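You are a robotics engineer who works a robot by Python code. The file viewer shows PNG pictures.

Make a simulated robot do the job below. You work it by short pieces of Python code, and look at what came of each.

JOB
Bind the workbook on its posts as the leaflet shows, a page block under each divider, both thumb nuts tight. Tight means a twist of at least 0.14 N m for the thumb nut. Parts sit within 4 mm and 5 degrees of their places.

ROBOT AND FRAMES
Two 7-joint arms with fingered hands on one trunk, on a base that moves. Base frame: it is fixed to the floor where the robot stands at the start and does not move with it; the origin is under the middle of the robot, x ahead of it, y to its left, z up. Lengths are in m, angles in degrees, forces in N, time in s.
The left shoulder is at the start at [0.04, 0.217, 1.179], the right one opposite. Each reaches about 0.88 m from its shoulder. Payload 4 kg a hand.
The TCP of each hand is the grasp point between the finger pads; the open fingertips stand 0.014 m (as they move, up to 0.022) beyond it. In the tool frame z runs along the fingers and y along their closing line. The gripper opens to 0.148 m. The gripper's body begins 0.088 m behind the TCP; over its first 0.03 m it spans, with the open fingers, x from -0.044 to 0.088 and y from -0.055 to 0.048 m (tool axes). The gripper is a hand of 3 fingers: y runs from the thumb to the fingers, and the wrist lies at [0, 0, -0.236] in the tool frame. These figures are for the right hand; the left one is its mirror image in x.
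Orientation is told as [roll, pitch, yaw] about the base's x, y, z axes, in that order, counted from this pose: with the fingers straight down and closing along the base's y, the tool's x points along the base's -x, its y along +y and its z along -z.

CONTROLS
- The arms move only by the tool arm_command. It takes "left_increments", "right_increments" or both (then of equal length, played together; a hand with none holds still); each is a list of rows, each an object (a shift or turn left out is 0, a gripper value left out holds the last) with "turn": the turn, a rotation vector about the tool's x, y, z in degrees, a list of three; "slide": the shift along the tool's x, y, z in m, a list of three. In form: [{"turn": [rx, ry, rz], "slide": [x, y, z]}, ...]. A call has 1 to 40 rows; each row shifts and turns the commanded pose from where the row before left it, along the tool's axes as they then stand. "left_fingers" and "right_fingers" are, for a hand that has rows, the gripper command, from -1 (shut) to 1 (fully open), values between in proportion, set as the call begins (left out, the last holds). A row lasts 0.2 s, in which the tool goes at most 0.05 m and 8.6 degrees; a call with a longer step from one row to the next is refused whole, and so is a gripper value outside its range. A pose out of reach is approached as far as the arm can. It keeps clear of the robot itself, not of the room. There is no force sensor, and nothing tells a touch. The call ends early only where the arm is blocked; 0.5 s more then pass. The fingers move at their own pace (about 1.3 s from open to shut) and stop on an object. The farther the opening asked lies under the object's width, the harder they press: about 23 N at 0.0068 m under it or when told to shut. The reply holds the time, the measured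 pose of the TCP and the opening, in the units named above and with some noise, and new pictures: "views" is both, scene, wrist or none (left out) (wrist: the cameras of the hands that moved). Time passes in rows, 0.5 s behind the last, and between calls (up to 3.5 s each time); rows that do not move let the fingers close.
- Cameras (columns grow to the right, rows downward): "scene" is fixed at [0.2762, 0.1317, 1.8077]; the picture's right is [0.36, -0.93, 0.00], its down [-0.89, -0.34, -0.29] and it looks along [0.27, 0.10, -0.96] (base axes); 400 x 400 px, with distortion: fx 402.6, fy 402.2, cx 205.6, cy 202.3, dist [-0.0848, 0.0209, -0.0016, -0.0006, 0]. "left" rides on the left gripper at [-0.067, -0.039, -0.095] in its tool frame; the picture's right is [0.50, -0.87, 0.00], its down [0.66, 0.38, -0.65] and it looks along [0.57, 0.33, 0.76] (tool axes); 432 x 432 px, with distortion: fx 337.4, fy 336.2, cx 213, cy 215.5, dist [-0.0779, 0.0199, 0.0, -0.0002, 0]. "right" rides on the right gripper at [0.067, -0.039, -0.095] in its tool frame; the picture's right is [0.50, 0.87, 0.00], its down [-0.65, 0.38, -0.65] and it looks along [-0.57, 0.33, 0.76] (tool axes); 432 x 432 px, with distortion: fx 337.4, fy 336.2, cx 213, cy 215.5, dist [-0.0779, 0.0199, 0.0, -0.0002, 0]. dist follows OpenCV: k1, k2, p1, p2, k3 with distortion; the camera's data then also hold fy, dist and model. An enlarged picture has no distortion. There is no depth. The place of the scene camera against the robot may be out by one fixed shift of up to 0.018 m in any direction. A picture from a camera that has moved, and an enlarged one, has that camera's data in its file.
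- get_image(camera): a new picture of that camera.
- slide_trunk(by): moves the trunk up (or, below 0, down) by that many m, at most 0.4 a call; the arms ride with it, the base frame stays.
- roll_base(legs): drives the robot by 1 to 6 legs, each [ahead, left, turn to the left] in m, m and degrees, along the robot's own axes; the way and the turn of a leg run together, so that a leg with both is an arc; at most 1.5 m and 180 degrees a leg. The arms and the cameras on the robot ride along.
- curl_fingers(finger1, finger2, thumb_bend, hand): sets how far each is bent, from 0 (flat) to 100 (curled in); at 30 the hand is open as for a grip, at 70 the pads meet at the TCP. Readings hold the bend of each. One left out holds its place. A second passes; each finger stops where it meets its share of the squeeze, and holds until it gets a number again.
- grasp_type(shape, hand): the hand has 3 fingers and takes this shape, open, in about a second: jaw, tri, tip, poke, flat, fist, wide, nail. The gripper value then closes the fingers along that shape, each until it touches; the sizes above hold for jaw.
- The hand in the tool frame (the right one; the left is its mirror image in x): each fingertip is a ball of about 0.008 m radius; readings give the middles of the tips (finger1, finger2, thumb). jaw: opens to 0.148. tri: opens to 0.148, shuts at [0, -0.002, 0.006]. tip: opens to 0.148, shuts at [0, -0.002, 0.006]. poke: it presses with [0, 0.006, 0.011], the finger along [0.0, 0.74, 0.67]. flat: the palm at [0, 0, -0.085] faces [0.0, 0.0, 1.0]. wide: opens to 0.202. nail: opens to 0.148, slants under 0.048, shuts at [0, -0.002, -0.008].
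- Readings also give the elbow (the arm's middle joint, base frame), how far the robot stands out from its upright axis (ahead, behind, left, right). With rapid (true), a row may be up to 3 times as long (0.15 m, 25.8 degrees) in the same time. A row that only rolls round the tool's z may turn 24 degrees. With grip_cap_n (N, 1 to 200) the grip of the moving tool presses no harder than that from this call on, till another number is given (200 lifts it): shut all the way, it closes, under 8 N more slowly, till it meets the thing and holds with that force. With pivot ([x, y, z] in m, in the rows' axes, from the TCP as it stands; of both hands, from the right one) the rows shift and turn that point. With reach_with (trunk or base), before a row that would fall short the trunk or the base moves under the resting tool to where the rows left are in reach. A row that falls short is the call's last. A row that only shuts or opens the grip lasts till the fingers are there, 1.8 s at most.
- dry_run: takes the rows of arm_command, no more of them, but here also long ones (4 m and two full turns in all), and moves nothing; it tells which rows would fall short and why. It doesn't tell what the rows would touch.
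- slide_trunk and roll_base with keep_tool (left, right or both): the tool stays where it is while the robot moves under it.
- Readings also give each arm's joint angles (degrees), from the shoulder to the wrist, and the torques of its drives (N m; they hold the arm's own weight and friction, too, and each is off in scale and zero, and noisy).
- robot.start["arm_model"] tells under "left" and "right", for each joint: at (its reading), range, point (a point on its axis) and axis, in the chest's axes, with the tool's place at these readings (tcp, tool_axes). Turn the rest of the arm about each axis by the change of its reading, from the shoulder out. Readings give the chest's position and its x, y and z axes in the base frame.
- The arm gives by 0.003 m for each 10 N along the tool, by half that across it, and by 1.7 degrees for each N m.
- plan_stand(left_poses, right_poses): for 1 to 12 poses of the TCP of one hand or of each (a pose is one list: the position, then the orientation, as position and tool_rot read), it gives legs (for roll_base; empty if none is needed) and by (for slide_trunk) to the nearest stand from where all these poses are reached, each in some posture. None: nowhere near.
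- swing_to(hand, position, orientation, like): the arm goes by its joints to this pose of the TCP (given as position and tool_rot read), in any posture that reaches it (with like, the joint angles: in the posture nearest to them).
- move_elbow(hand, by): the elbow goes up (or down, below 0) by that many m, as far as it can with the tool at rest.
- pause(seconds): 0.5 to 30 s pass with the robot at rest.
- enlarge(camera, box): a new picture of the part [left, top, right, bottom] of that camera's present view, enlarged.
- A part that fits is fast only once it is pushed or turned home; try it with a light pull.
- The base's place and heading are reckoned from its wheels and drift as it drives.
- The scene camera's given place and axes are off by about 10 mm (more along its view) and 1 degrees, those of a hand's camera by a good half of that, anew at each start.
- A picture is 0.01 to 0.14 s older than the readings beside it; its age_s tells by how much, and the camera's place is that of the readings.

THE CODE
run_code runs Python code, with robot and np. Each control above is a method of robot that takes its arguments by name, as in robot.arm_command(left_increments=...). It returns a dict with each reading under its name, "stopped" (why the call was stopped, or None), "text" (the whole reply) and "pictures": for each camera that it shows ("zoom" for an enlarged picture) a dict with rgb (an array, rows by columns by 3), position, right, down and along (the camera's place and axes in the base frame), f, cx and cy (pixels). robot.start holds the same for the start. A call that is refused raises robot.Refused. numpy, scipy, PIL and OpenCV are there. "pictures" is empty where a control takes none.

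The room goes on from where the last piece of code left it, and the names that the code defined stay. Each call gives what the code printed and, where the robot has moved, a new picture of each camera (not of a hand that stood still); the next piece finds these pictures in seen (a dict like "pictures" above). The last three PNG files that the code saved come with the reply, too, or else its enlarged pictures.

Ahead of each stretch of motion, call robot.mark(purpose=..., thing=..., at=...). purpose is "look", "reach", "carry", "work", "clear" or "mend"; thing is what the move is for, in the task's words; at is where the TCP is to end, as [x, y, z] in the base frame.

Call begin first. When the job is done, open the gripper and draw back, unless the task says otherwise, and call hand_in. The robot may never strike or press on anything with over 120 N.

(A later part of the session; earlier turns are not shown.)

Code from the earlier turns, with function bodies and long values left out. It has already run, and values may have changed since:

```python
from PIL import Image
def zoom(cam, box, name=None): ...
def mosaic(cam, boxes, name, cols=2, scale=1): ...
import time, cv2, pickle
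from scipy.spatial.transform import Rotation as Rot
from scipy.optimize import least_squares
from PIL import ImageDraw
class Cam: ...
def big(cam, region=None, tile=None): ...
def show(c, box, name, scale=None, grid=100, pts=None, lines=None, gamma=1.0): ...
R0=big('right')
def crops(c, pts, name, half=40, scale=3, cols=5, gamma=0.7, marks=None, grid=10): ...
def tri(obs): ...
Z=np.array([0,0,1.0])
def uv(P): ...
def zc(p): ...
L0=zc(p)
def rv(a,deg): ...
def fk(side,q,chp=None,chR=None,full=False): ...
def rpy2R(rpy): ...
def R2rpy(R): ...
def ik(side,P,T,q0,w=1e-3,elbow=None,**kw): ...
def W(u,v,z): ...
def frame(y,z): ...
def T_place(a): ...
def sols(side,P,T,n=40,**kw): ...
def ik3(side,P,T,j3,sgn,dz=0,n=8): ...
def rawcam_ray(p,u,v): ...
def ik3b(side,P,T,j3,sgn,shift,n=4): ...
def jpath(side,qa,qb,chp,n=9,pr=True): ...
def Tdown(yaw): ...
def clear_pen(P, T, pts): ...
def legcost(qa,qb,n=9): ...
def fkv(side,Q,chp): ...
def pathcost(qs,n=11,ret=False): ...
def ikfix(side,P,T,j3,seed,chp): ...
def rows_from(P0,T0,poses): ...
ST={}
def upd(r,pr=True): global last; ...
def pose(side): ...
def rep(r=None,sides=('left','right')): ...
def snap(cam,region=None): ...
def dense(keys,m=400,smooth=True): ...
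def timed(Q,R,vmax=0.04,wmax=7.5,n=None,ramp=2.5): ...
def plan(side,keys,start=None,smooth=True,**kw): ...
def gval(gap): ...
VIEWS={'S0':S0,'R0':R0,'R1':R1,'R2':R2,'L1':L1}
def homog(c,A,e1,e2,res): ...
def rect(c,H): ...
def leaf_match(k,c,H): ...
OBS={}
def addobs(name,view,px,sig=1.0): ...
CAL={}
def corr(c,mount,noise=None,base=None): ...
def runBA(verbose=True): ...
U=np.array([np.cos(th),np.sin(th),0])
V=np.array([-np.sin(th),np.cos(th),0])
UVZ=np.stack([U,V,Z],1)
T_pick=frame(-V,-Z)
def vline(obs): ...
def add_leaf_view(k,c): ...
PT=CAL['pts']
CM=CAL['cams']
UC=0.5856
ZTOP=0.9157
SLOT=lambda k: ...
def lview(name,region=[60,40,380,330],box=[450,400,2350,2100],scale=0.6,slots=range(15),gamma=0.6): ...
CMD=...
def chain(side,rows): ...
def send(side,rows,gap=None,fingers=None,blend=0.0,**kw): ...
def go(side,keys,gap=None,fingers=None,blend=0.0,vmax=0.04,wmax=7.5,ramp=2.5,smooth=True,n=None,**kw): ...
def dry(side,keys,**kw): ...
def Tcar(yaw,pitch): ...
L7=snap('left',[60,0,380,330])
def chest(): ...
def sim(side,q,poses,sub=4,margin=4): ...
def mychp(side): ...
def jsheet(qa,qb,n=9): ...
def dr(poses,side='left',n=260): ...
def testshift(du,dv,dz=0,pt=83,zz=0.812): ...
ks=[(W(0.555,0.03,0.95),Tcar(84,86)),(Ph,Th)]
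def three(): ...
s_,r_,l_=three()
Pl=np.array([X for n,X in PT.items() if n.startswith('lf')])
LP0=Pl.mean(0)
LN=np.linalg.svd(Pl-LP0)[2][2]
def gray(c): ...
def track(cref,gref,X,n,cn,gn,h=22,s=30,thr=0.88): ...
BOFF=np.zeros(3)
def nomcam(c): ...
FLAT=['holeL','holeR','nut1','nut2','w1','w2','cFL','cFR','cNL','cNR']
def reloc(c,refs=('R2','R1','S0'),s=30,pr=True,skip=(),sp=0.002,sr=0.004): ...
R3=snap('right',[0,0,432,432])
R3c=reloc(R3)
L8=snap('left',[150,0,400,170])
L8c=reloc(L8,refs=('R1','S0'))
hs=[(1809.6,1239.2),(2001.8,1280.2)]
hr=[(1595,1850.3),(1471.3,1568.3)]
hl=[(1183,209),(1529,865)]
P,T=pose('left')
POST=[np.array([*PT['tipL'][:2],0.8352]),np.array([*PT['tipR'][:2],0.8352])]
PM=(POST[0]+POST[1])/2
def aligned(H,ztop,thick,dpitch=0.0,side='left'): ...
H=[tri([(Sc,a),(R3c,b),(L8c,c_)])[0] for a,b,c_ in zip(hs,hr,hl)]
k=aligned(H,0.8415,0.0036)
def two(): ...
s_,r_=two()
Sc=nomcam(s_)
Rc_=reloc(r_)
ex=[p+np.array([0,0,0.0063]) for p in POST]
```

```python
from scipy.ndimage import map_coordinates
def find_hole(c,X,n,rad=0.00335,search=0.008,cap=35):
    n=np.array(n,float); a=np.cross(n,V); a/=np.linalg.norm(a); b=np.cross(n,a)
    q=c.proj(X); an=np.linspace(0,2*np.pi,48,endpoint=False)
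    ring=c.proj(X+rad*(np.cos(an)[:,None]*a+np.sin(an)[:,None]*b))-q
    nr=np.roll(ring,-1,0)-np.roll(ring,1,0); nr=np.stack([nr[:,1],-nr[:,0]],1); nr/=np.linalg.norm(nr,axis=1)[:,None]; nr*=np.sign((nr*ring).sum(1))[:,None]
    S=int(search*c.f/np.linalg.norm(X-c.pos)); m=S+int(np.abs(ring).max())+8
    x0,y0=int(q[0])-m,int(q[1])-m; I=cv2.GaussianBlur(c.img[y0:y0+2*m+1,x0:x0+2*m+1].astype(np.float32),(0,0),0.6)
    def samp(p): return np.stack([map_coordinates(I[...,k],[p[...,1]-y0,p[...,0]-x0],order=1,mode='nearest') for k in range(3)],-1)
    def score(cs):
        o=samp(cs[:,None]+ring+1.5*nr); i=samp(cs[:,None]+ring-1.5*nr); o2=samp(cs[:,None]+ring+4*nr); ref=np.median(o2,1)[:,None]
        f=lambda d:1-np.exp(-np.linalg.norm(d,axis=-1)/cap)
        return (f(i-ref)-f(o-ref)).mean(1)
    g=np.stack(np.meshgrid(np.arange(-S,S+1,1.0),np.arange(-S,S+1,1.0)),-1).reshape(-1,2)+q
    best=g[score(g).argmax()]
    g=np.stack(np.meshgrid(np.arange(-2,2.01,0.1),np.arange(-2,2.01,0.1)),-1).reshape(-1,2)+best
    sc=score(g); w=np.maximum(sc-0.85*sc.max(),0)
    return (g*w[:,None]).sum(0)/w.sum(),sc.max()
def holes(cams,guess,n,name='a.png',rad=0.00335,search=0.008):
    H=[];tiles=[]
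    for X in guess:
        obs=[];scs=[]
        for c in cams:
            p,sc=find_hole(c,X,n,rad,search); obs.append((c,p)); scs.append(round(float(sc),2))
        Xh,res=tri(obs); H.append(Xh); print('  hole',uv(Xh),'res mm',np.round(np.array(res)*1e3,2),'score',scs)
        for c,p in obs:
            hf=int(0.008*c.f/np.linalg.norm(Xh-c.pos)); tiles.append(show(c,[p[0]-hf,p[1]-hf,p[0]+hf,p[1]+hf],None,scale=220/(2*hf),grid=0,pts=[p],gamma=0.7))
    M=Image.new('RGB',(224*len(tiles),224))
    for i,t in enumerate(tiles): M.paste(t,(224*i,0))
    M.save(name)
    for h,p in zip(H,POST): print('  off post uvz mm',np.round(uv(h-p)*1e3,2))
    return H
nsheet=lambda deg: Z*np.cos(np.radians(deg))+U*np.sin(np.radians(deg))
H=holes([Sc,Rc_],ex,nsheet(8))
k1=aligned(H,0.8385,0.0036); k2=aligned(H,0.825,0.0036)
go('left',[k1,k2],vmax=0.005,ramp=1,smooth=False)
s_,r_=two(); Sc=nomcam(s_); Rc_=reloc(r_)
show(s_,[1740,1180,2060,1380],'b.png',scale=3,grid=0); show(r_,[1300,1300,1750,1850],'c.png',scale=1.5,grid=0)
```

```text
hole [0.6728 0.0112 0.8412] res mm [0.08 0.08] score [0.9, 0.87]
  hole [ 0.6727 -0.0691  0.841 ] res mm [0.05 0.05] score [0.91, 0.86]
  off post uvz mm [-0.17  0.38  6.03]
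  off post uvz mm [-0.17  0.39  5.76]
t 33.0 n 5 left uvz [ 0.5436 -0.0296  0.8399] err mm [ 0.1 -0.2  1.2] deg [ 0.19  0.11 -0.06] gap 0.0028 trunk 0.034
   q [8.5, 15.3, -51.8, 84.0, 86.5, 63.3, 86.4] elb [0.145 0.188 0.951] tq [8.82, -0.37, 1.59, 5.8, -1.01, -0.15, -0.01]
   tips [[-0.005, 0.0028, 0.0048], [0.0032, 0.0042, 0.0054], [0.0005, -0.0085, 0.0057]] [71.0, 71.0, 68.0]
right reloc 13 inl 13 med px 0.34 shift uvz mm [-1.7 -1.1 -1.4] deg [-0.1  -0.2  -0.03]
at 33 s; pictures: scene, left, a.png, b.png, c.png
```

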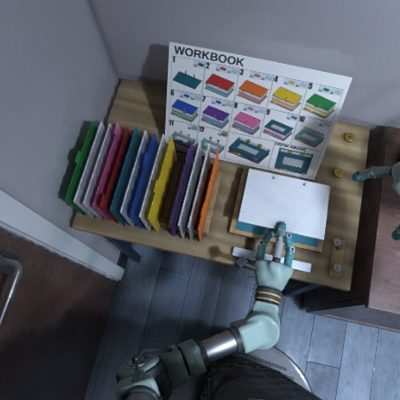

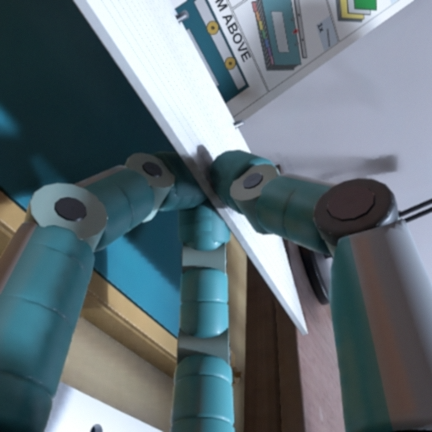

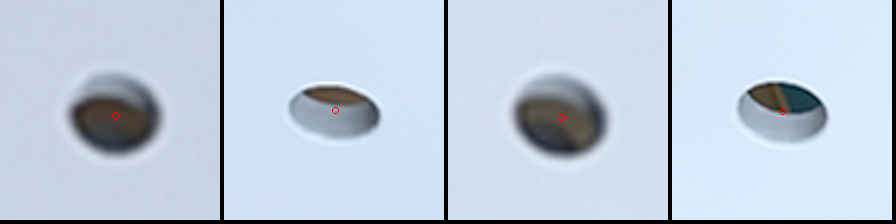

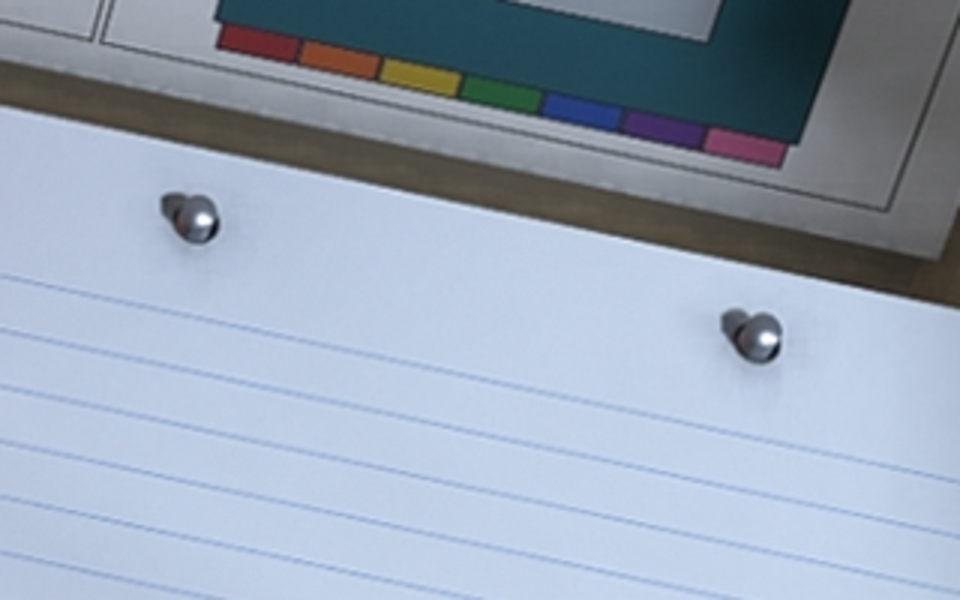

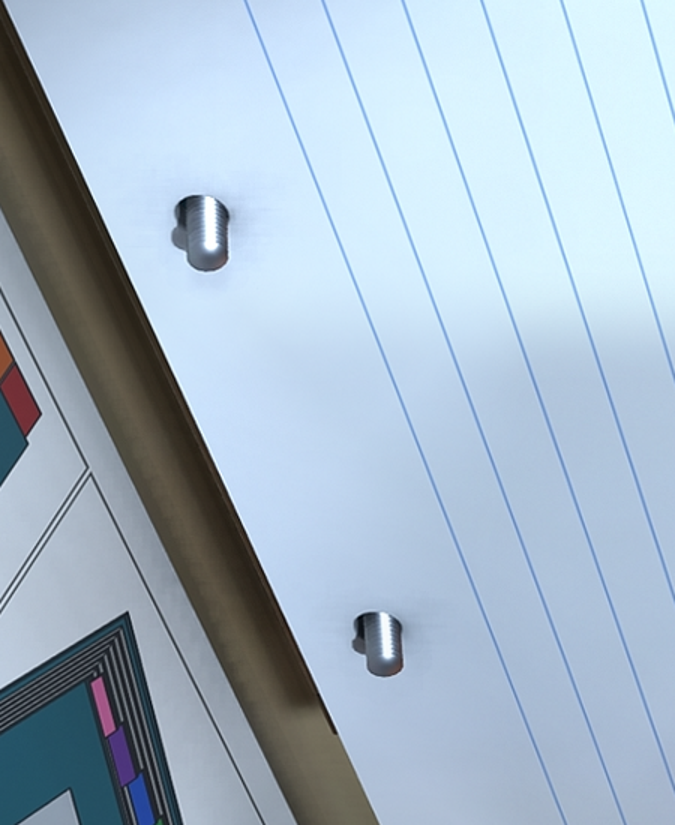

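```python
H=[np.array([*(p+U*0.00025)[:2],0.825]) for p in POST]
k3=aligned(H,0.795,0.0036,dpitch=4.5); print(uv(k3[0]))
go('left',[k3],vmax=0.01,ramp=1.5)
robot.mark(purpose='clear',thing='page block',at=(k3[0]-0.036*k3[1][:,2]).tolist())
P,T=CMD['left']
print(dr([(P-0.036*T[:,2],T)]))
send('left',[{'slide':[0,0,z]} for z in (0,-0.004,-0.008,-0.009,-0.009,-0.006)],gap=0.022)
r_=snap('right',[150,100,432,330]); show(r_,[1050,700,2750,2100],'a.png',scale=0.7,grid=0)
```

```text
[ 0.5451 -0.0294  0.8188]
t 34.2 n 4 left uvz [ 0.5438 -0.0299  0.8197] err mm [-1.3 -0.6  0.9] deg [ 0.12 -0.39 -0.1 ] gap 0.0031 trunk 0.034
   q [8.8, 15.0, -51.5, 82.8, 91.5, 61.7, 84.8] elb [0.147 0.182 0.952] tq [9.68, -0.17, 2.44, 5.33, -0.62, -0.13, -0.06]
   tips [[-0.005, 0.0028, 0.0048], [0.0032, 0.0042, 0.0054], [0.0005, -0.0085, 0.0057]] [71.0, 71.0, 68.0]
every row is in reach
t 37.2 n 6 left uvz [ 0.5084 -0.0266  0.8242] err mm [-1.2  2.3 -0.6] deg [ 0.22 -0.1  -0.11] gap 0.0211 trunk 0.034
   q [13.6, 21.3, -68.0, 88.8, 92.5, 79.4, 81.9] elb [0.172 0.216 0.966] tq [8.88, 1.23, 2.04, 5.56, -0.92, -0.06, -0.06]
   tips [[-0.0156, 0.0098, 0.0046], [0.0164, 0.0095, 0.0061], [-0.0002, -0.0196, 0.0062]] [64.0, 64.0, 64.0]
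at 37 s; pictures: scene, left, a.png
```

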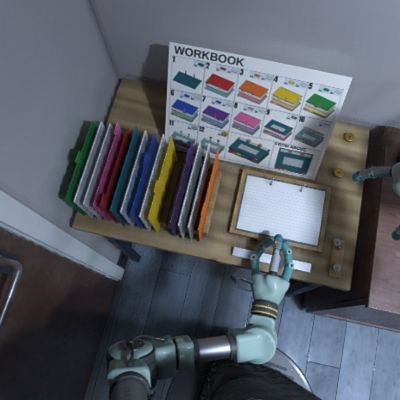

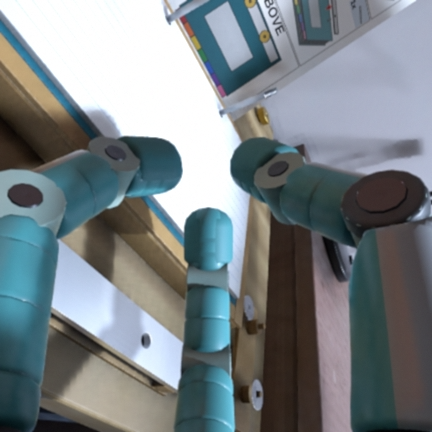

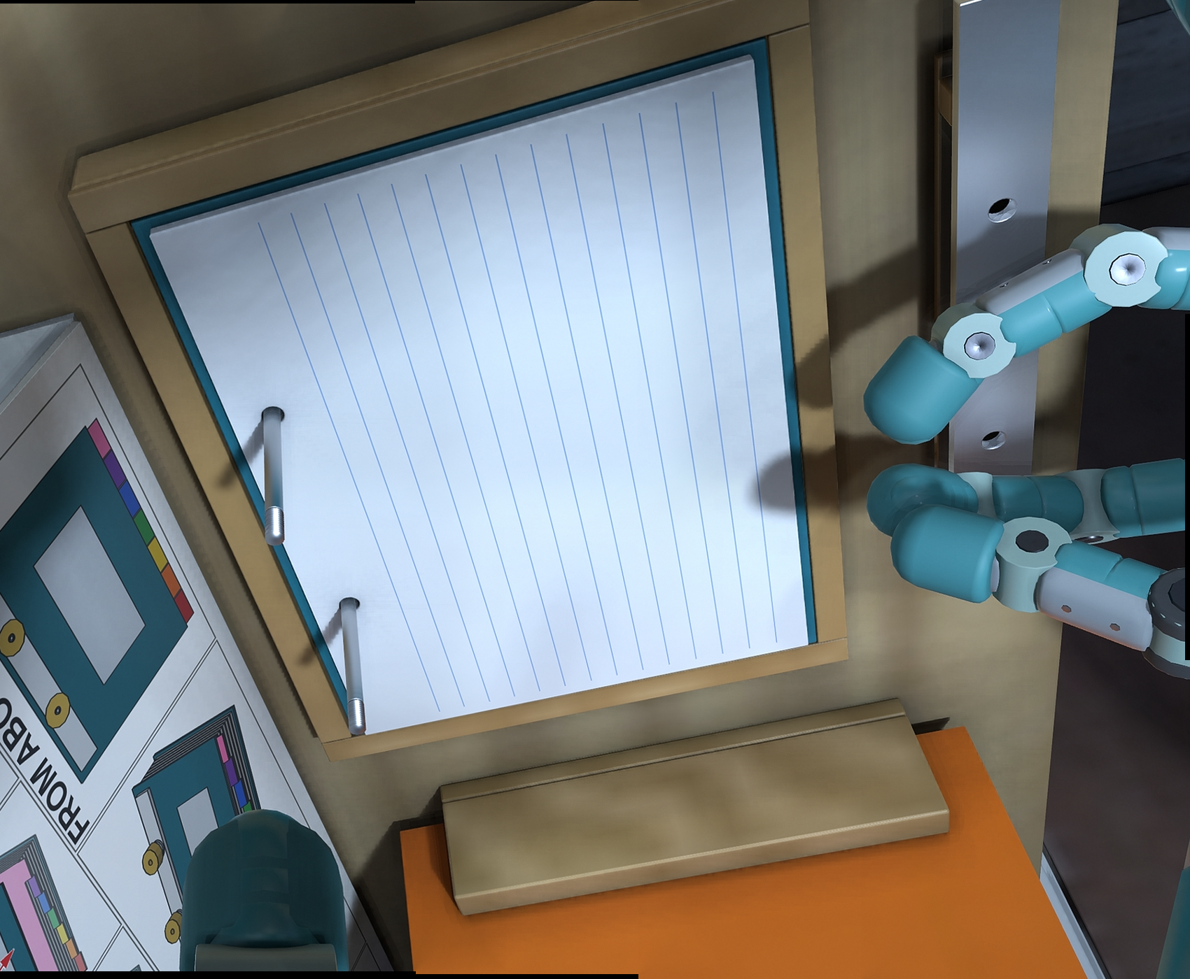

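```python
def rackview(name='a.png',region=[60,110,230,250]):
    s=snap('scene',region); c=nomcam(s)
    # rectify onto the plane of the sheets' top edges
    res=0.0003; u0,u1,v0,v1=0.72,0.45,0.51,0.13
    Hh=homog(c,W(u0,v0,ZTOP),-V,-U,res); sz=(int((v0-v1)/res),int((u0-u1)/res))
    im=cv2.warpPerspective(s.img,Hh,sz,flags=cv2.INTER_CUBIC|cv2.WARP_INVERSE_MAP)
    im=Image.fromarray((255*(im/255.)**0.7).astype(np.uint8)); d=ImageDraw.Draw(im)
    for k in range(15):
        x=(v0-SLOT(k))/res
        for y in ((u0-0.6907)/res,(u0-0.4803)/res,(u0-UC)/res): d.line([(x,y-8),(x,y+8)],fill=(0,255,0)); d.line([(x-0.005/res,y),(x+0.005/res,y)],fill=(0,255,0))
        d.text((x-4,10),str(k),fill=(255,255,0))
    im.save(name); return im
rackview()
c7=nomcam(L7)
for px in [(1328,75),(1355,75),(1620,640),(1640,660),(1660,685)]: print(uv(c7.onz(*px,0.81)))
show(L7,[1250,60,2100,800],'b.png',scale=1.3,gamma=0.45,grid=100)
q=np.array(ST['left_joint angles']); c=mychp('left')
for j3 in (-60,-80):
    qb,ok,e=ikfix('left',W(UC,SLOT(10)-0.003,0.975),T_pick,j3,[70,60,0,60,120,-110,-30],c); print(np.round(qb),ok,e)
jpath('left',q,qb,c)
```

```text
[0.5551 0.249  0.81  ]
[0.5572 0.2528 0.81  ]
[0.6597 0.2502 0.81  ]
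[0.665  0.2518 0.81  ]
[0.6713 0.2531 0.81  ]
[  64.   57.  -60.   61.  110. -110.  -47.] True [0.3063 0.3877 1.217 ]
[  74.   59.  -80.   61.  116. -100.  -51.] True [0.3087 0.3928 1.2463]
0.0 tcp [ 0.51 -0.03  0.82] z [ 0.99 -0.01 -0.16] wrist [ 0.28 -0.02  0.86] elb [0.17 0.22 0.96] 0.0
0.12 tcp [ 0.56 -0.05  0.85] z [ 0.95 -0.29 -0.09] wrist [0.34 0.02 0.87] elb [0.22 0.24 0.98] 0.06
0.25 tcp [ 0.6  -0.06  0.86] z [ 0.84 -0.52 -0.14] wrist [0.4  0.06 0.89] elb [0.25 0.26 1.02] 0.1
0.38 tcp [ 0.62 -0.05  0.86] z [ 0.71 -0.65 -0.29] wrist [0.46 0.11 0.92] elb [0.28 0.29 1.05] 0.12
0.5 tcp [0.64 0.   0.85] z [ 0.56 -0.66 -0.49] wrist [0.51 0.16 0.97] elb [0.3  0.31 1.09] 0.12
0.62 tcp [0.65 0.08 0.86] z [ 0.43 -0.58 -0.7 ] wrist [0.55 0.21 1.02] elb [0.32 0.33 1.13] 0.12
0.75 tcp [0.64 0.17 0.88] z [ 0.3  -0.41 -0.86] wrist [0.57 0.27 1.08] elb [0.32 0.35 1.17] 0.1
0.88 tcp [0.62 0.28 0.92] z [ 0.15 -0.21 -0.97] wrist [0.59 0.32 1.15] elb [0.32 0.37 1.21] 0.06
1.0 tcp [0.59 0.38 0.98] z [-0.  0. -1.] wrist [0.59 0.38 1.21] elb [0.31 0.39 1.25] 0.0
at 37 s; pictures: a.png, b.png
```

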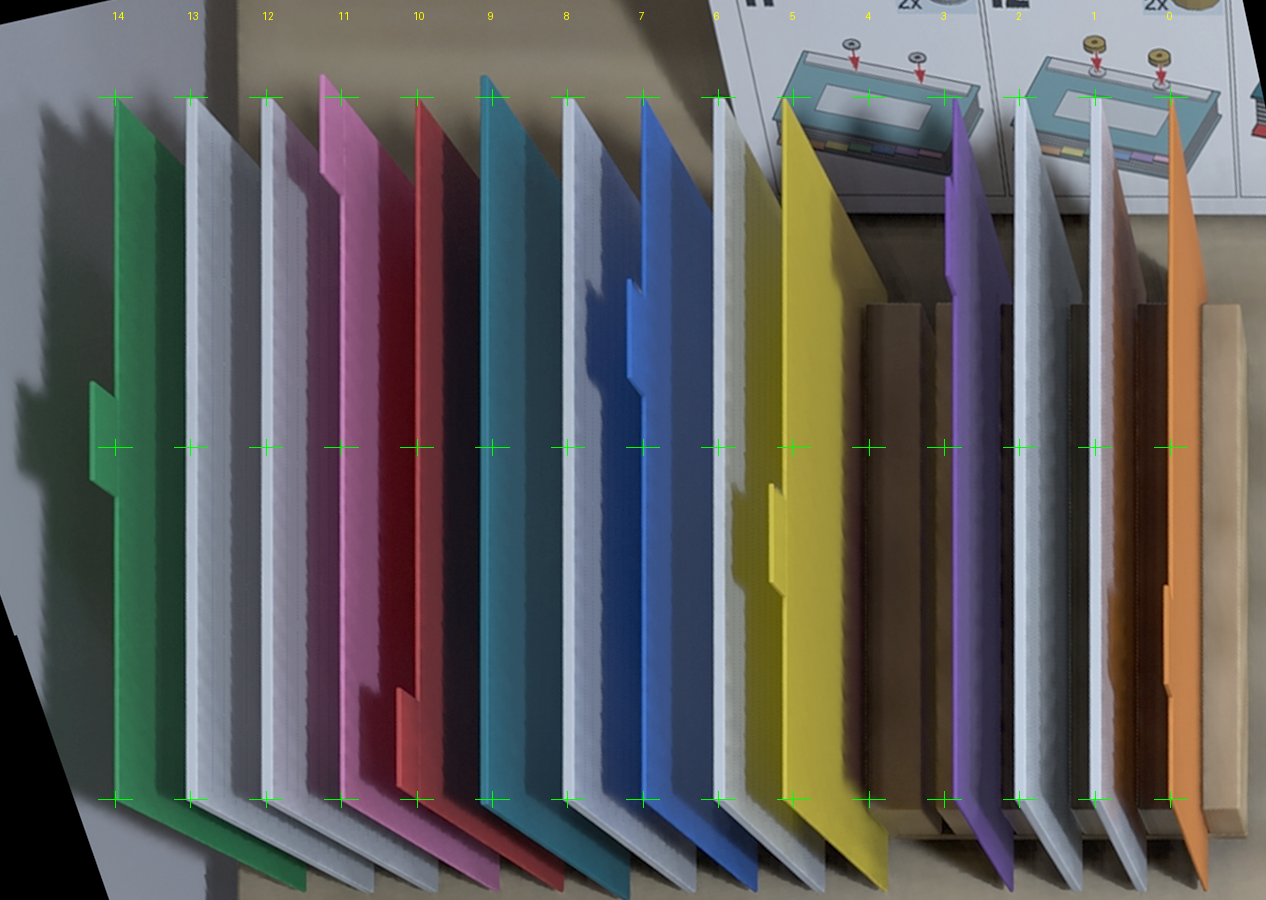

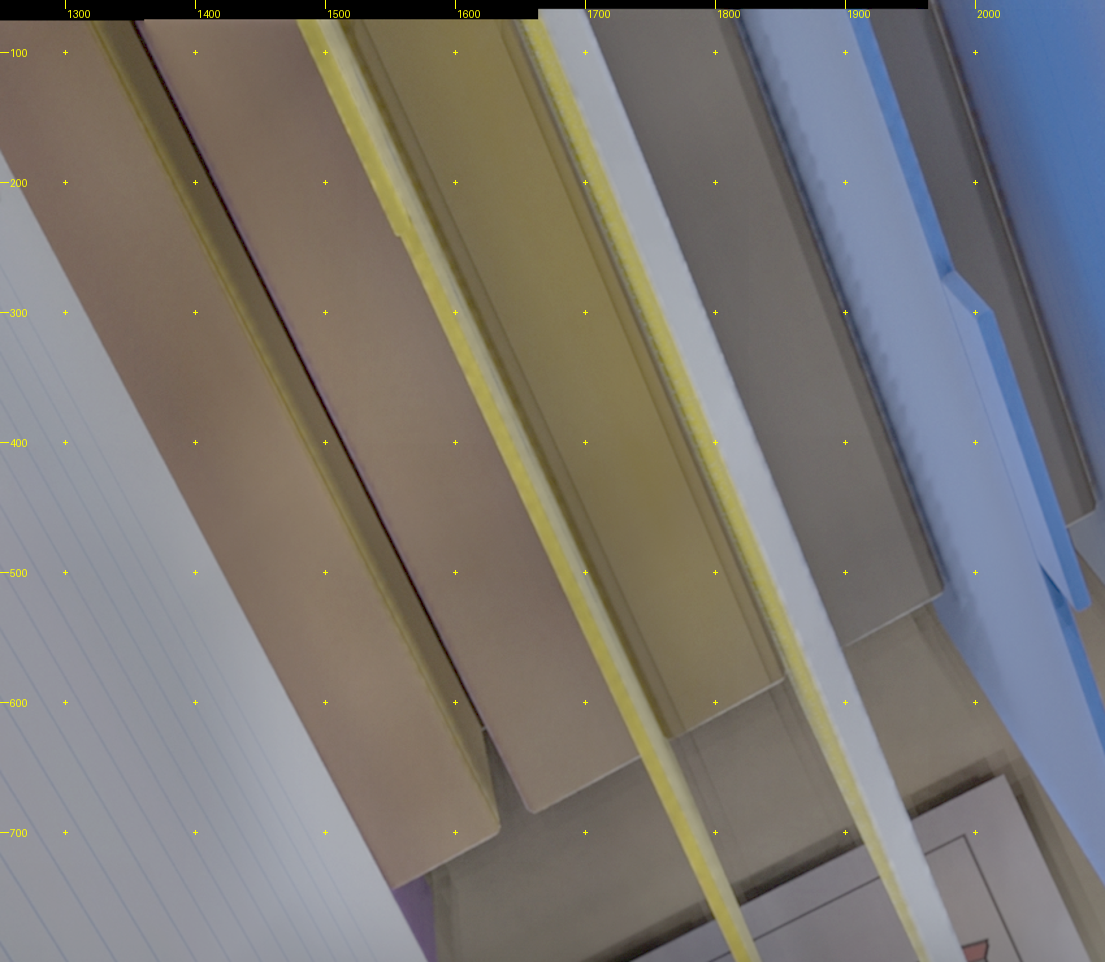

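```python
UR=0.498; c=mychp('left')
for M2 in [(W(0.52,0.10,1.0),Tcar(90,85)),(W(0.52,0.14,1.03),Tcar(100,80))]:
    ks=[(W(0.505,-0.01,0.90),Tcar(90,82)),M2]
    rows,poses=plan('left',ks,start=CMD['left']); o=sim('left',ST['left_joint angles'],poses); qa=o[-1][0]
    print(len(rows),robot.dry_run(left_increments=rows)['text'].split('\n')[0],np.round(qa))
    qb,ok,e=ikfix('left',W(UR,SLOT(10)-0.003,0.985),T_pick,-60,[70,60,0,60,120,-110,-30],c); print(np.round(qb),ok,e)
    jpath('left',qa,qb,c)
for P in [W(UR,SLOT(10),0.928),W(UR,SLOT(10),1.11)]:
  for j3 in (-50,-75,-100):
    qb,ok,e=ikfix('left',P,T_pick,j3,[70,60,0,60,120,-110,-30],c); print(np.round(qb),ok,e)
```

```text
9 every row is in reach [ 14.  46. -58. 126. 107.  84.  63.]
[  57.   73.  -60.   88.  114. -106.  -37.] True [0.2266 0.4463 1.238 ]
0.0 tcp [0.52 0.1  1.  ] z [ 1.    0.   -0.09] wrist [0.28 0.1  1.02] elb [0.18 0.36 1.04] 0.0
0.12 tcp [0.55 0.06 1.04] z [ 0.96 -0.27  0.07] wrist [0.32 0.12 1.02] elb [0.2  0.37 1.06] 0.07
0.25 tcp [0.56 0.03 1.05] z [ 0.84 -0.53  0.08] wrist [0.36 0.15 1.04] elb [0.21 0.38 1.09] 0.1
0.38 tcp [0.56 0.01 1.04] z [ 0.69 -0.72 -0.05] wrist [0.4  0.18 1.05] elb [0.23 0.39 1.11] 0.11
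0.5 tcp [0.56 0.03 1.01] z [ 0.53 -0.8  -0.28] wrist [0.43 0.22 1.08] elb [0.24 0.41 1.14] 0.08
0.62 tcp [0.55 0.08 0.98] z [ 0.39 -0.74 -0.54] wrist [0.46 0.25 1.11] elb [0.24 0.42 1.16] 0.04
0.75 tcp [0.54 0.16 0.96] z [ 0.26 -0.57 -0.78] wrist [0.48 0.3  1.14] elb [0.24 0.43 1.19] 0.05
0.88 tcp [0.53 0.27 0.96] z [ 0.13 -0.3  -0.94] wrist [0.49 0.34 1.18] elb [0.23 0.44 1.22] 0.04
1.0 tcp [0.5  0.38 0.99] z [ 0.  0. -1.] wrist [0.5  0.38 1.22] elb [0.23 0.45 1.24] 0.0
10 every row is in reach [ 18.  64. -59. 132. 124.  70.  74.]
[  57.   73.  -60.   88.  114. -106.  -37.] True [0.2266 0.4463 1.238 ]
0.0 tcp [0.52 0.14 1.03] z [ 0.97 -0.17 -0.17] wrist [0.29 0.18 1.07] elb [0.18 0.43 1.13] 0.0
0.12 tcp [0.54 0.1  1.06] z [ 0.91 -0.4  -0.07] wrist [0.33 0.2  1.07] elb [0.19 0.43 1.14] 0.05
0.25 tcp [0.55 0.07 1.07] z [ 0.79 -0.61 -0.07] wrist [0.36 0.22 1.08] elb [0.2  0.43 1.16] 0.08
0.38 tcp [0.54 0.06 1.05] z [ 0.64 -0.75 -0.18] wrist [0.39 0.24 1.1 ] elb [0.21 0.43 1.17] 0.08
0.5 tcp [0.54 0.08 1.02] z [ 0.49 -0.79 -0.38] wrist [0.42 0.26 1.11] elb [0.21 0.44 1.18] 0.07
0.62 tcp [0.53 0.12 0.99] z [ 0.35 -0.72 -0.6 ] wrist [0.45 0.29 1.14] elb [0.22 0.44 1.2 ] 0.04
0.75 tcp [0.52 0.19 0.97] z [ 0.23 -0.54 -0.81] wrist [0.47 0.32 1.16] elb [0.22 0.44 1.21] 0.05
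0.88 tcp [0.51 0.28 0.97] z [ 0.12 -0.29 -0.95] wrist [0.49 0.35 1.19] elb [0.23 0.44 1.22] 0.04
1.0 tcp [0.5  0.38 0.99] z [ 0.  0. -1.] wrist [0.5  0.38 1.22] elb [0.23 0.45 1.24] 0.0
[  43.   69.  -50.   84.  107. -101.  -42.] True [0.226  0.4373 1.2005]
[ 60.  72. -75.  84. 109. -90. -45.] True [0.234  0.442  1.2354]
[  78.   72. -100.   84.  112.  -81.  -48.] True [0.2438 0.4413 1.2651]
[  67.   72.  -50.   88.  135. -138.  -18.] True [0.2373 0.4447 1.2647]
[  85.   75.  -75.   88.  132. -125.  -26.] True [0.2308 0.4498 1.2962]
[ 105.   75. -100.   88.  132. -115.  -32.] True [0.2273 0.4506 1.3237]
at 37 s; pictures: scene
```

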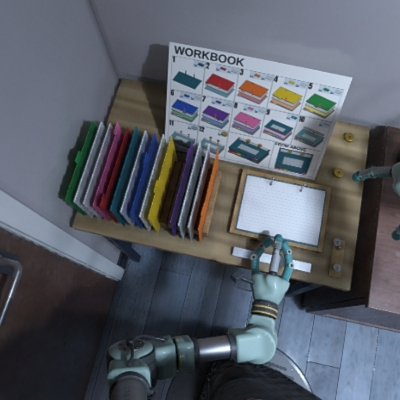

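```python
sD=snap('scene',[0,190,150,400]); cD=nomcam(sD)
show(sD,[150,1330,1100,2600],'a.png',scale=0.9,gamma=0.55,grid=100)
L0.cam='left'; L0.st=R0.st
c0=corr(L0,CAL['mount']['left'],None,CAL['base'][0])
for px in [(205,0),(298,145)]: print('door floor',uv(c0.onz(*px,0)))
# elbow disc radius from the first scene picture
c=CM['S0']; ze=1.2305+0.03
print('elbow disc',[np.round(uv(c.onz(*p,ze)),3) for p in [(565,1350),(977,1350),(780,1160),(780,1348)]],uv(robot.start['left_elbow']))
```

```text
door floor [0.1867 0.5148 0.    ]
door floor [-0.4218  0.5155  0.    ]
elbow disc [array([0.413, 0.321, 1.26 ]), array([0.434, 0.227, 1.26 ]), array([0.47 , 0.287, 1.26 ]), array([0.425, 0.272, 1.26 ])] [0.4213 0.2853 1.2305]
at 37 s; pictures: a.png
```

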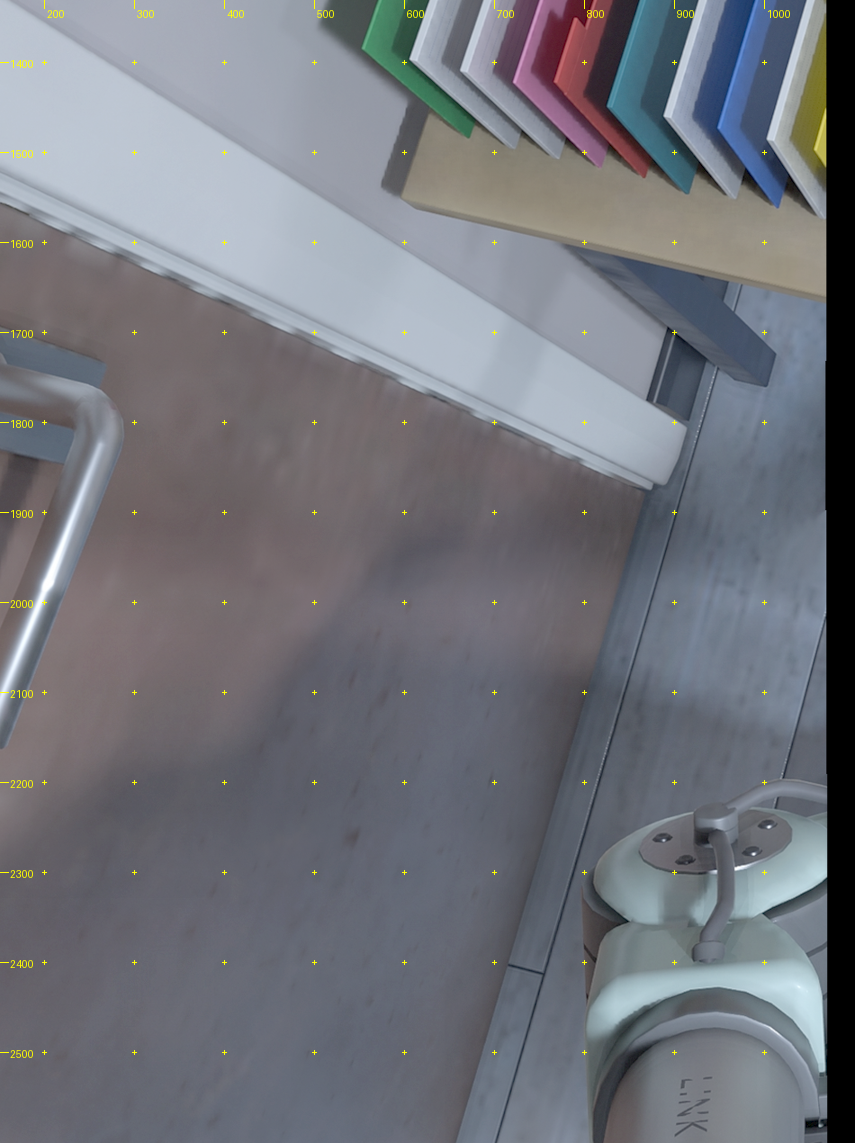

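```python
for nm,px in dict(door1=(868,1878),door2=(660,2600),frame1=(912,1805),frame2=(892,1868)).items(): print(nm,uv(cD.onz(*px,0.0)))
c=mychp('left')
for nm,T in [('upright',T_pick),('tilt 8 from wall',rv(U,8)@T_pick),('pitch back 10',rv(V,10)@T_pick),('both',rv(U,8)@rv(V,10)@T_pick)]:
  print(nm,uv(T[:,2]))
  for P in [W(UR,SLOT(10),0.928),W(UR+0.02,SLOT(10),1.11)]:
    for j3,seed in ((-70,[70,60,0,60,120,-110,-30]),(-40,[70,60,0,60,120,-110,-30])):
        qb,ok,e=ikfix('left',P,T,j3,seed,c); print('   ',np.round(qb),ok,np.round(e,3))
ks=[(W(0.505,-0.01,0.90),Tcar(90,82)),(W(0.55,0.13,1.0),Tcar(65,75)),(W(0.55,0.28,1.02),Tcar(25,35)),(W(UR,SLOT(10)-0.003,0.97),T_pick)]
rows,poses=plan('left',ks,start=CMD['left']); o=sim('left',ST['left_joint angles'],poses)
for q,e in o[2::3]+[o[-1]]: print('    ',np.round(q).astype(int),np.round(e,2))
print(len(rows),robot.dry_run(left_increments=rows)['text'].split('\n')[0])
```

```text
door1 [0.3699 0.5306 0.    ]
door2 [-0.1255  0.5287  0.    ]
frame1 [0.4286 0.5141 0.    ]
frame2 [0.3809 0.5154 0.    ]
upright [ 0.  0. -1.]
    [ 57.  72. -70.  84. 109. -92. -44.] True [0.232 0.442 1.229]
    [  37.   67.  -40.   84.  106. -107.  -40.] True [0.223 0.433 1.183]
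    [  82.   72.  -70.   83.  132. -128.  -27.] True [0.25  0.439 1.289]
    [  63.   67.  -40.   83.  136. -148.  -14.] True [0.261 0.428 1.245]
tilt 8 from wall [-0.      0.1392 -0.9903]
    [ 57.  70. -70.  88. 102. -98. -34.] True [0.239 0.437 1.224]
    [  37.   65.  -40.   88.  100. -113.  -32.] True [0.229 0.426 1.174]
    [  82.   70.  -70.   88.  128. -133.  -19.] True [0.257 0.435 1.287]
    [  62.   65.  -40.   88.  137. -158.   -3.] True [0.269 0.422 1.239]
pitch back 10 [-0.1736 -0.     -0.9848]
    [  60.   65.  -70.   72.  117. -108.  -43.] True [0.267 0.418 1.217]
    [  44.   59.  -40.   72.  113. -125.  -36.] True [0.26  0.405 1.168]
    [  83.   65.  -70.   72.  144. -146.  -18.] True [0.287 0.415 1.287]
    [  65.   62.  -40.   75.  163. -180.   12.] False [0.286 0.41  1.24 ]
both [-0.1736  0.1371 -0.9752]
    [  60.   64.  -70.   77.  111. -112.  -33.] True [0.272 0.414 1.212]
    [  43.   58.  -40.   77.  108. -131.  -27.] True [0.263 0.399 1.16 ]
    [  83.   64.  -70.   77.  142. -152.   -9.] True [0.291 0.412 1.284]
    [  63.   62.  -40.   81.  158. -180.   15.] False [0.283 0.412 1.235]
     [ 13  26 -64 105  96  84  67] [0.17 0.24 0.97]
     [ 13  27 -52 119 102 100  44] [0.18 0.25 0.98]
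     [ 17  27 -37 123 104 118  26] [0.2  0.26 0.99]
     [ 22  24 -22 122 100 144   4] [0.24 0.24 1.  ]
     [ 30   9   4 112  79 160 -29] [0.28 0.16 1.  ]
     [ 42   2  29 101  70 160 -41] [0.33 0.12 1.05]
     [ 52   5  53  91  64 160 -46] [0.37 0.14 1.09]
     [ 54   7  59  87  63 160 -46] [0.37 0.16 1.1 ]
23 every row is in reach
at 37 s; pictures: scene
```

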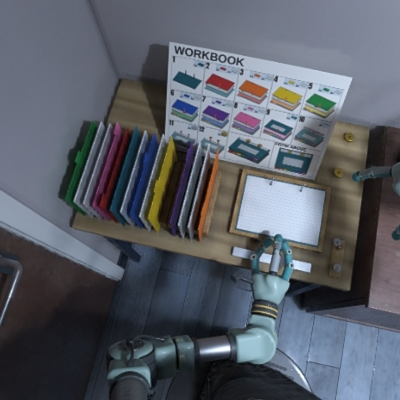

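```python
DV=0.001   # command minus world, along v, after the base shift
vt=SLOT(10)-0.003+DV
ks=[(W(0.51,-0.005,0.90),Tcar(88,82)),(W(0.55,0.13,0.995),Tcar(62,70)),(W(0.535,0.29,1.01),Tcar(22,28)),(W(UR,vt,0.975),T_pick),(W(UR,vt,0.955),T_pick)]
dry('left',ks+[(W(UR,vt,0.928),T_pick),(W(UR,vt,1.12),T_pick)])
robot.mark(purpose='reach',thing='red divider',at=W(UR,vt,0.928).tolist())
go('left',ks)
def lview(name,slots,ztop=ZTOP,region=[100,60,330,290],box=[750,500,2050,1850],scale=0.7,gamma=0.6,extra=()):
    c=snap('left',region); cl=nomcam(c); P,T=pose('left'); lines=[]
    for k in slots: lines.append([tuple(cl.proj(W(u,SLOT(k),ztop))) for u in (uv(P)[0]-0.04,0.6907)])
    for L in extra: lines.append([tuple(cl.proj(x)) for x in L])
    show(c,box,name,scale=scale,grid=200,gamma=gamma,pts=[cl.proj(P+T@np.array(t)) for t in ST['left_fingertips']],lines=lines)
    return c
BOFF=np.array([0.0,-0.001,0.0])
tab=lambda k,u0:[W(u0,SLOT(k),ZTOP),W(u0,SLOT(k),0.932),W(u0+0.03,SLOT(k),0.932),W(u0+0.03,SLOT(k),ZTOP)]
l_=lview('a.png',[10,11],extra=[tab(10,0.4803)])
```

```text
28 every row is in reach
left fingertips at the last pose, as now bent (base frame): [[0.433, 0.429, 1.115], [0.465, 0.434, 1.114], [0.445, 0.46, 1.114]]
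t 42.7 n 22 left uvz [0.4969 0.3833 0.9557] err mm [-1.1  0.4  0.7] deg [ 0.   -0.   -0.01] gap 0.0211 trunk 0.034
   q [58.9, 3.6, 69.1, 87.6, 71.4, 138.5, -35.3] elb [0.387 0.131 1.124] tq [17.78, 3.18, -4.62, 3.77, -0.14, -0.03, -0.03]
   tips [[-0.0156, 0.0098, 0.0046], [0.0164, 0.0095, 0.0061], [-0.0002, -0.0196, 0.0062]] [64.0, 64.0, 65.0]
at 43 s; pictures: scene, left, a.png
```

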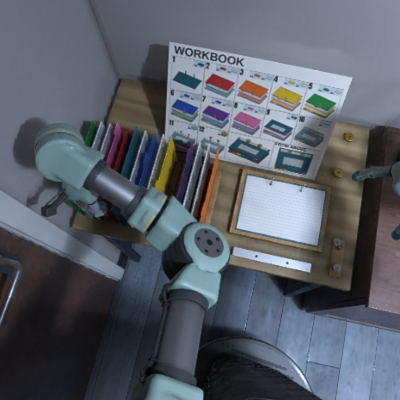

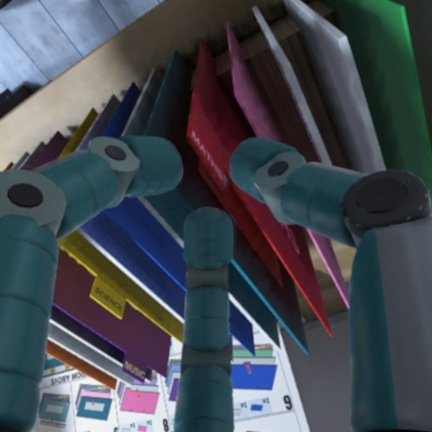

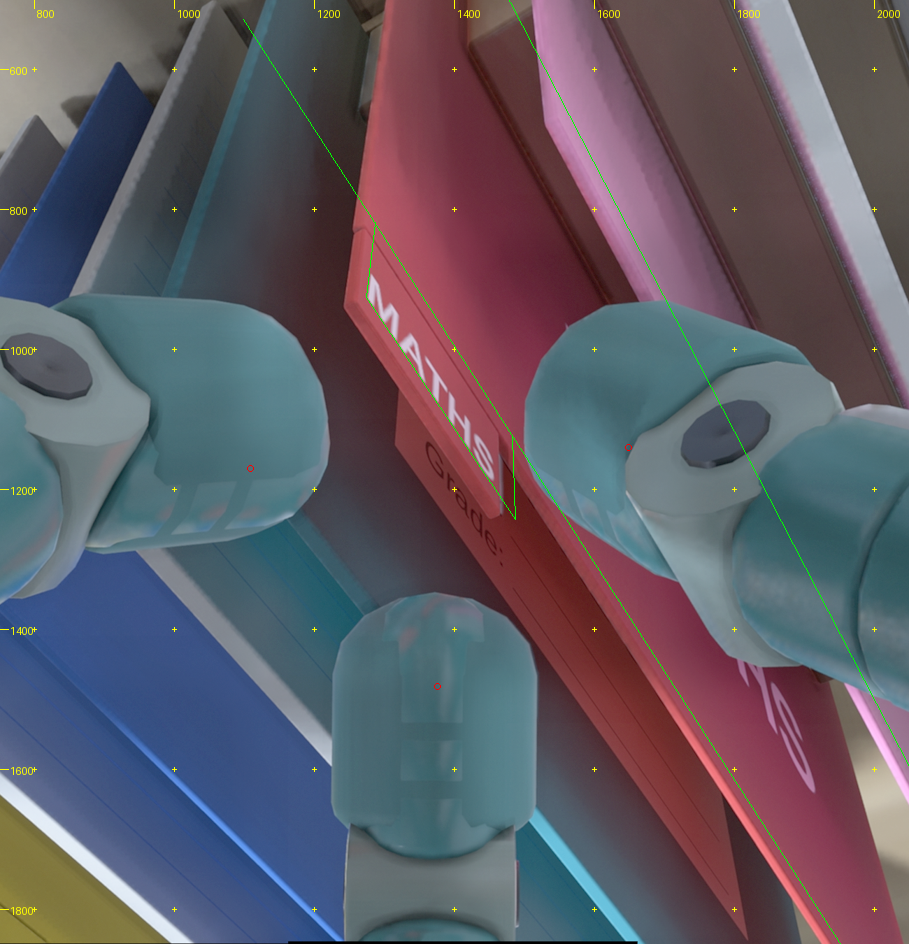

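```python
BOFF=np.zeros(3); DV=0.0
vt=vt-0.0008
go('left',[(W(UR+0.001,vt,0.9275),T_pick)],vmax=0.008,ramp=1.5)
send('left',[{'slide':[0,0,0]}],fingers=-1)
robot.mark(purpose='carry',thing='red divider',at=W(0.53,0.058,0.82).tolist())
go('left',[(W(UR+0.001,vt,0.955),T_pick)],vmax=0.01,ramp=1.5)
dz=0.955-0.9275
l_=lview('a.png',[],region=[100,0,360,360],box=[750,100,2300,2250],scale=0.5,extra=[[x+Z*dz for x in tab(10,0.4803)+[W(0.6907,SLOT(10),ZTOP)]],[W(0.4803,SLOT(10),ZTOP+dz),W(0.4803,SLOT(10),ZTOP+dz-0.148)]])
```

```text
t 44.2 n 5 left uvz [0.4984 0.3829 0.9269] err mm [-0.6  0.8 -0.6] deg [-0.   -0.   -0.01] gap 0.0215 trunk 0.034
   q [54.6, 4.0, 67.6, 85.2, 77.9, 136.9, -30.2] elb [0.375 0.138 1.104] tq [16.52, 3.61, -4.73, 3.26, 0.03, -0.08, 0.07]
   tips [[-0.0156, 0.0098, 0.0046], [0.0164, 0.0095, 0.0061], [-0.0002, -0.0196, 0.0062]] [64.0, 64.0, 65.0]
t 45.6 n 1 left uvz [0.4984 0.3828 0.9266] err mm [-0.6  0.7 -0.9] deg [-0.   -0.   -0.01] gap 0.0 trunk 0.034
   q [54.6, 4.0, 67.6, 85.3, 78.0, 136.9, -30.2] elb [0.375 0.138 1.104] tq [16.32, 3.71, -4.71, 3.75, 0.0, -0.03, 0.04]
   tips [[-0.0044, 0.0041, 0.0051], [0.0054, 0.0039, 0.0052], [0.0012, -0.0071, 0.0055]] [71.0, 71.0, 70.0]
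t 47.1 n 5 left uvz [0.4999 0.384  0.9559] err mm [0.9 1.9 0.9] deg [ 0.    0.1  -0.01] gap 0.0 trunk 0.034
   q [58.9, 3.6, 68.9, 87.1, 71.6, 138.3, -34.6] elb [0.386 0.137 1.122] tq [17.81, 3.29, -4.65, 3.85, -0.1, 0.07, -0.1]
   tips [[-0.0044, 0.0041, 0.0051], [0.0054, 0.0039, 0.0052], [0.0012, -0.0071, 0.0055]] [71.0, 71.0, 70.0]
at 47 s; pictures: scene, left, a.png
```

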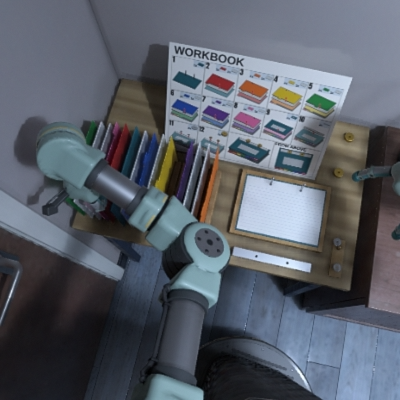

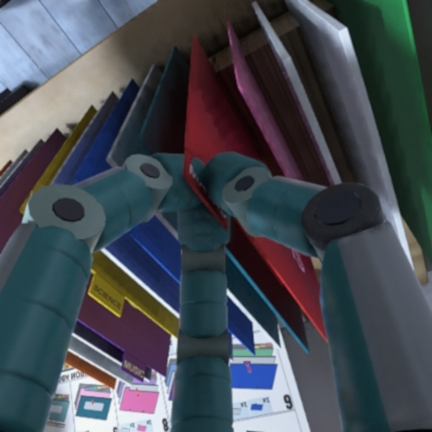

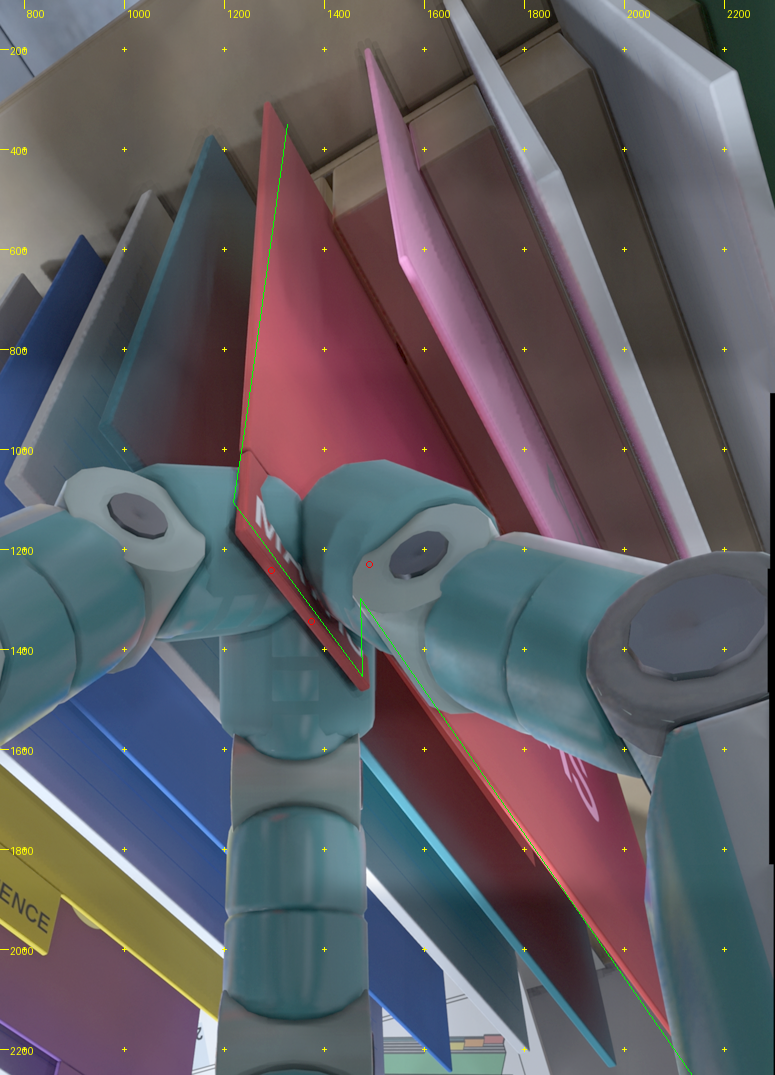

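```python
def check(side,ks,ext=None,pr=True,**kw):
    rows,poses=plan(side,ks,start=CMD[side],**kw)
    t=robot.dry_run(**{side+'_increments':rows})['text'].split('\n')[0]
    if ext is not None:
        (x0,x1),(z0,z1)=ext; worst={'rack':9,'wall':9,'leaf':9,'rhand':9}
        g=np.array([(x,0,z) for x in np.linspace(x0,x1,8) for z in np.linspace(z0,z1,6)])
        rh=np.array([pose('right')[0]+pose('right')[1]@np.array(t_) for t_ in ST['right_fingertips']]+[pose('right')[0]+Z*h for h in (0.05,0.1,0.2)])
        for i,(P,T) in enumerate(poses):
            Xw=P+g@T.T; X=Xw@UVZ
            if abs(T[2,2])<0.9999 or i>len(poses)//2:
                m=(X[:,1]>0.15)&(X[:,0]>0.47)&(X[:,0]<0.70)
                if m.any(): worst['rack']=min(worst['rack'],X[m,2].min()-0.932)
            worst['wall']=min(worst['wall'],0.527-X[:,1].max())
            m=(X[:,1]<0.32)&(X[:,2]<1.035)
            if m.any(): worst['leaf']=min(worst['leaf'],((Xw[m]-LP0)@(LN*np.sign(LN[2]))).min())
            worst['rhand']=min(worst['rhand'],np.linalg.norm(Xw[:,None]-rh[None],axis=2).min())
        t+=' | '+str({k:round(float(v),3) for k,v in worst.items()})
    if pr: print(len(rows),t)
    return 'every row' in t
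ks=[(W(UR+0.001,vt,1.07),T_pick),(W(UR+0.005,vt-0.003,1.118),T_pick),(W(0.535,0.32,1.122),Tcar(14,30)),(W(0.57,0.255,1.08),Tcar(42,68)),(W(0.565,0.17,1.03),Tcar(68,85)),(W(0.54,0.085,0.985),Tcar(86,86)),(W(0.528,0.0573,0.895),Tcar(90,86))]
ok=check('left',ks,ext=((-0.02,0.192),(0,0.16)))
if ok:
    go('left',ks)
    s_=snap('scene',[235,150,340,240]); r_=snap('right',[150,150,400,330])
    show(s_,[1600,1100,2200,1650],'a.png',scale=1.7,grid=50); show(r_,[1050,1000,2550,2100],'b.png',scale=0.75,grid=100)
```

```text
27 every row is in reach | {'rack': 0.027, 'wall': 0.123, 'leaf': 0.048, 'rhand': 0.049}
t 53.9 n 27 left uvz [0.5305 0.0567 0.8963] err mm [ 2.5 -0.6  1.3] deg [-0.   -0.1  -0.21] gap 0.0 trunk 0.034
   q [-8.5, 13.1, -21.9, 103.0, 97.2, 35.9, 74.1] elb [0.049 0.195 0.943] tq [5.08, 1.84, 1.21, 7.18, -0.44, -0.1, -0.04]
   tips [[-0.0044, 0.0041, 0.0051], [0.0053, 0.0058, 0.004], [0.0012, -0.0071, 0.0055]] [71.0, 71.0, 70.0]
at 54 s; pictures: scene, left, a.png, b.png
```

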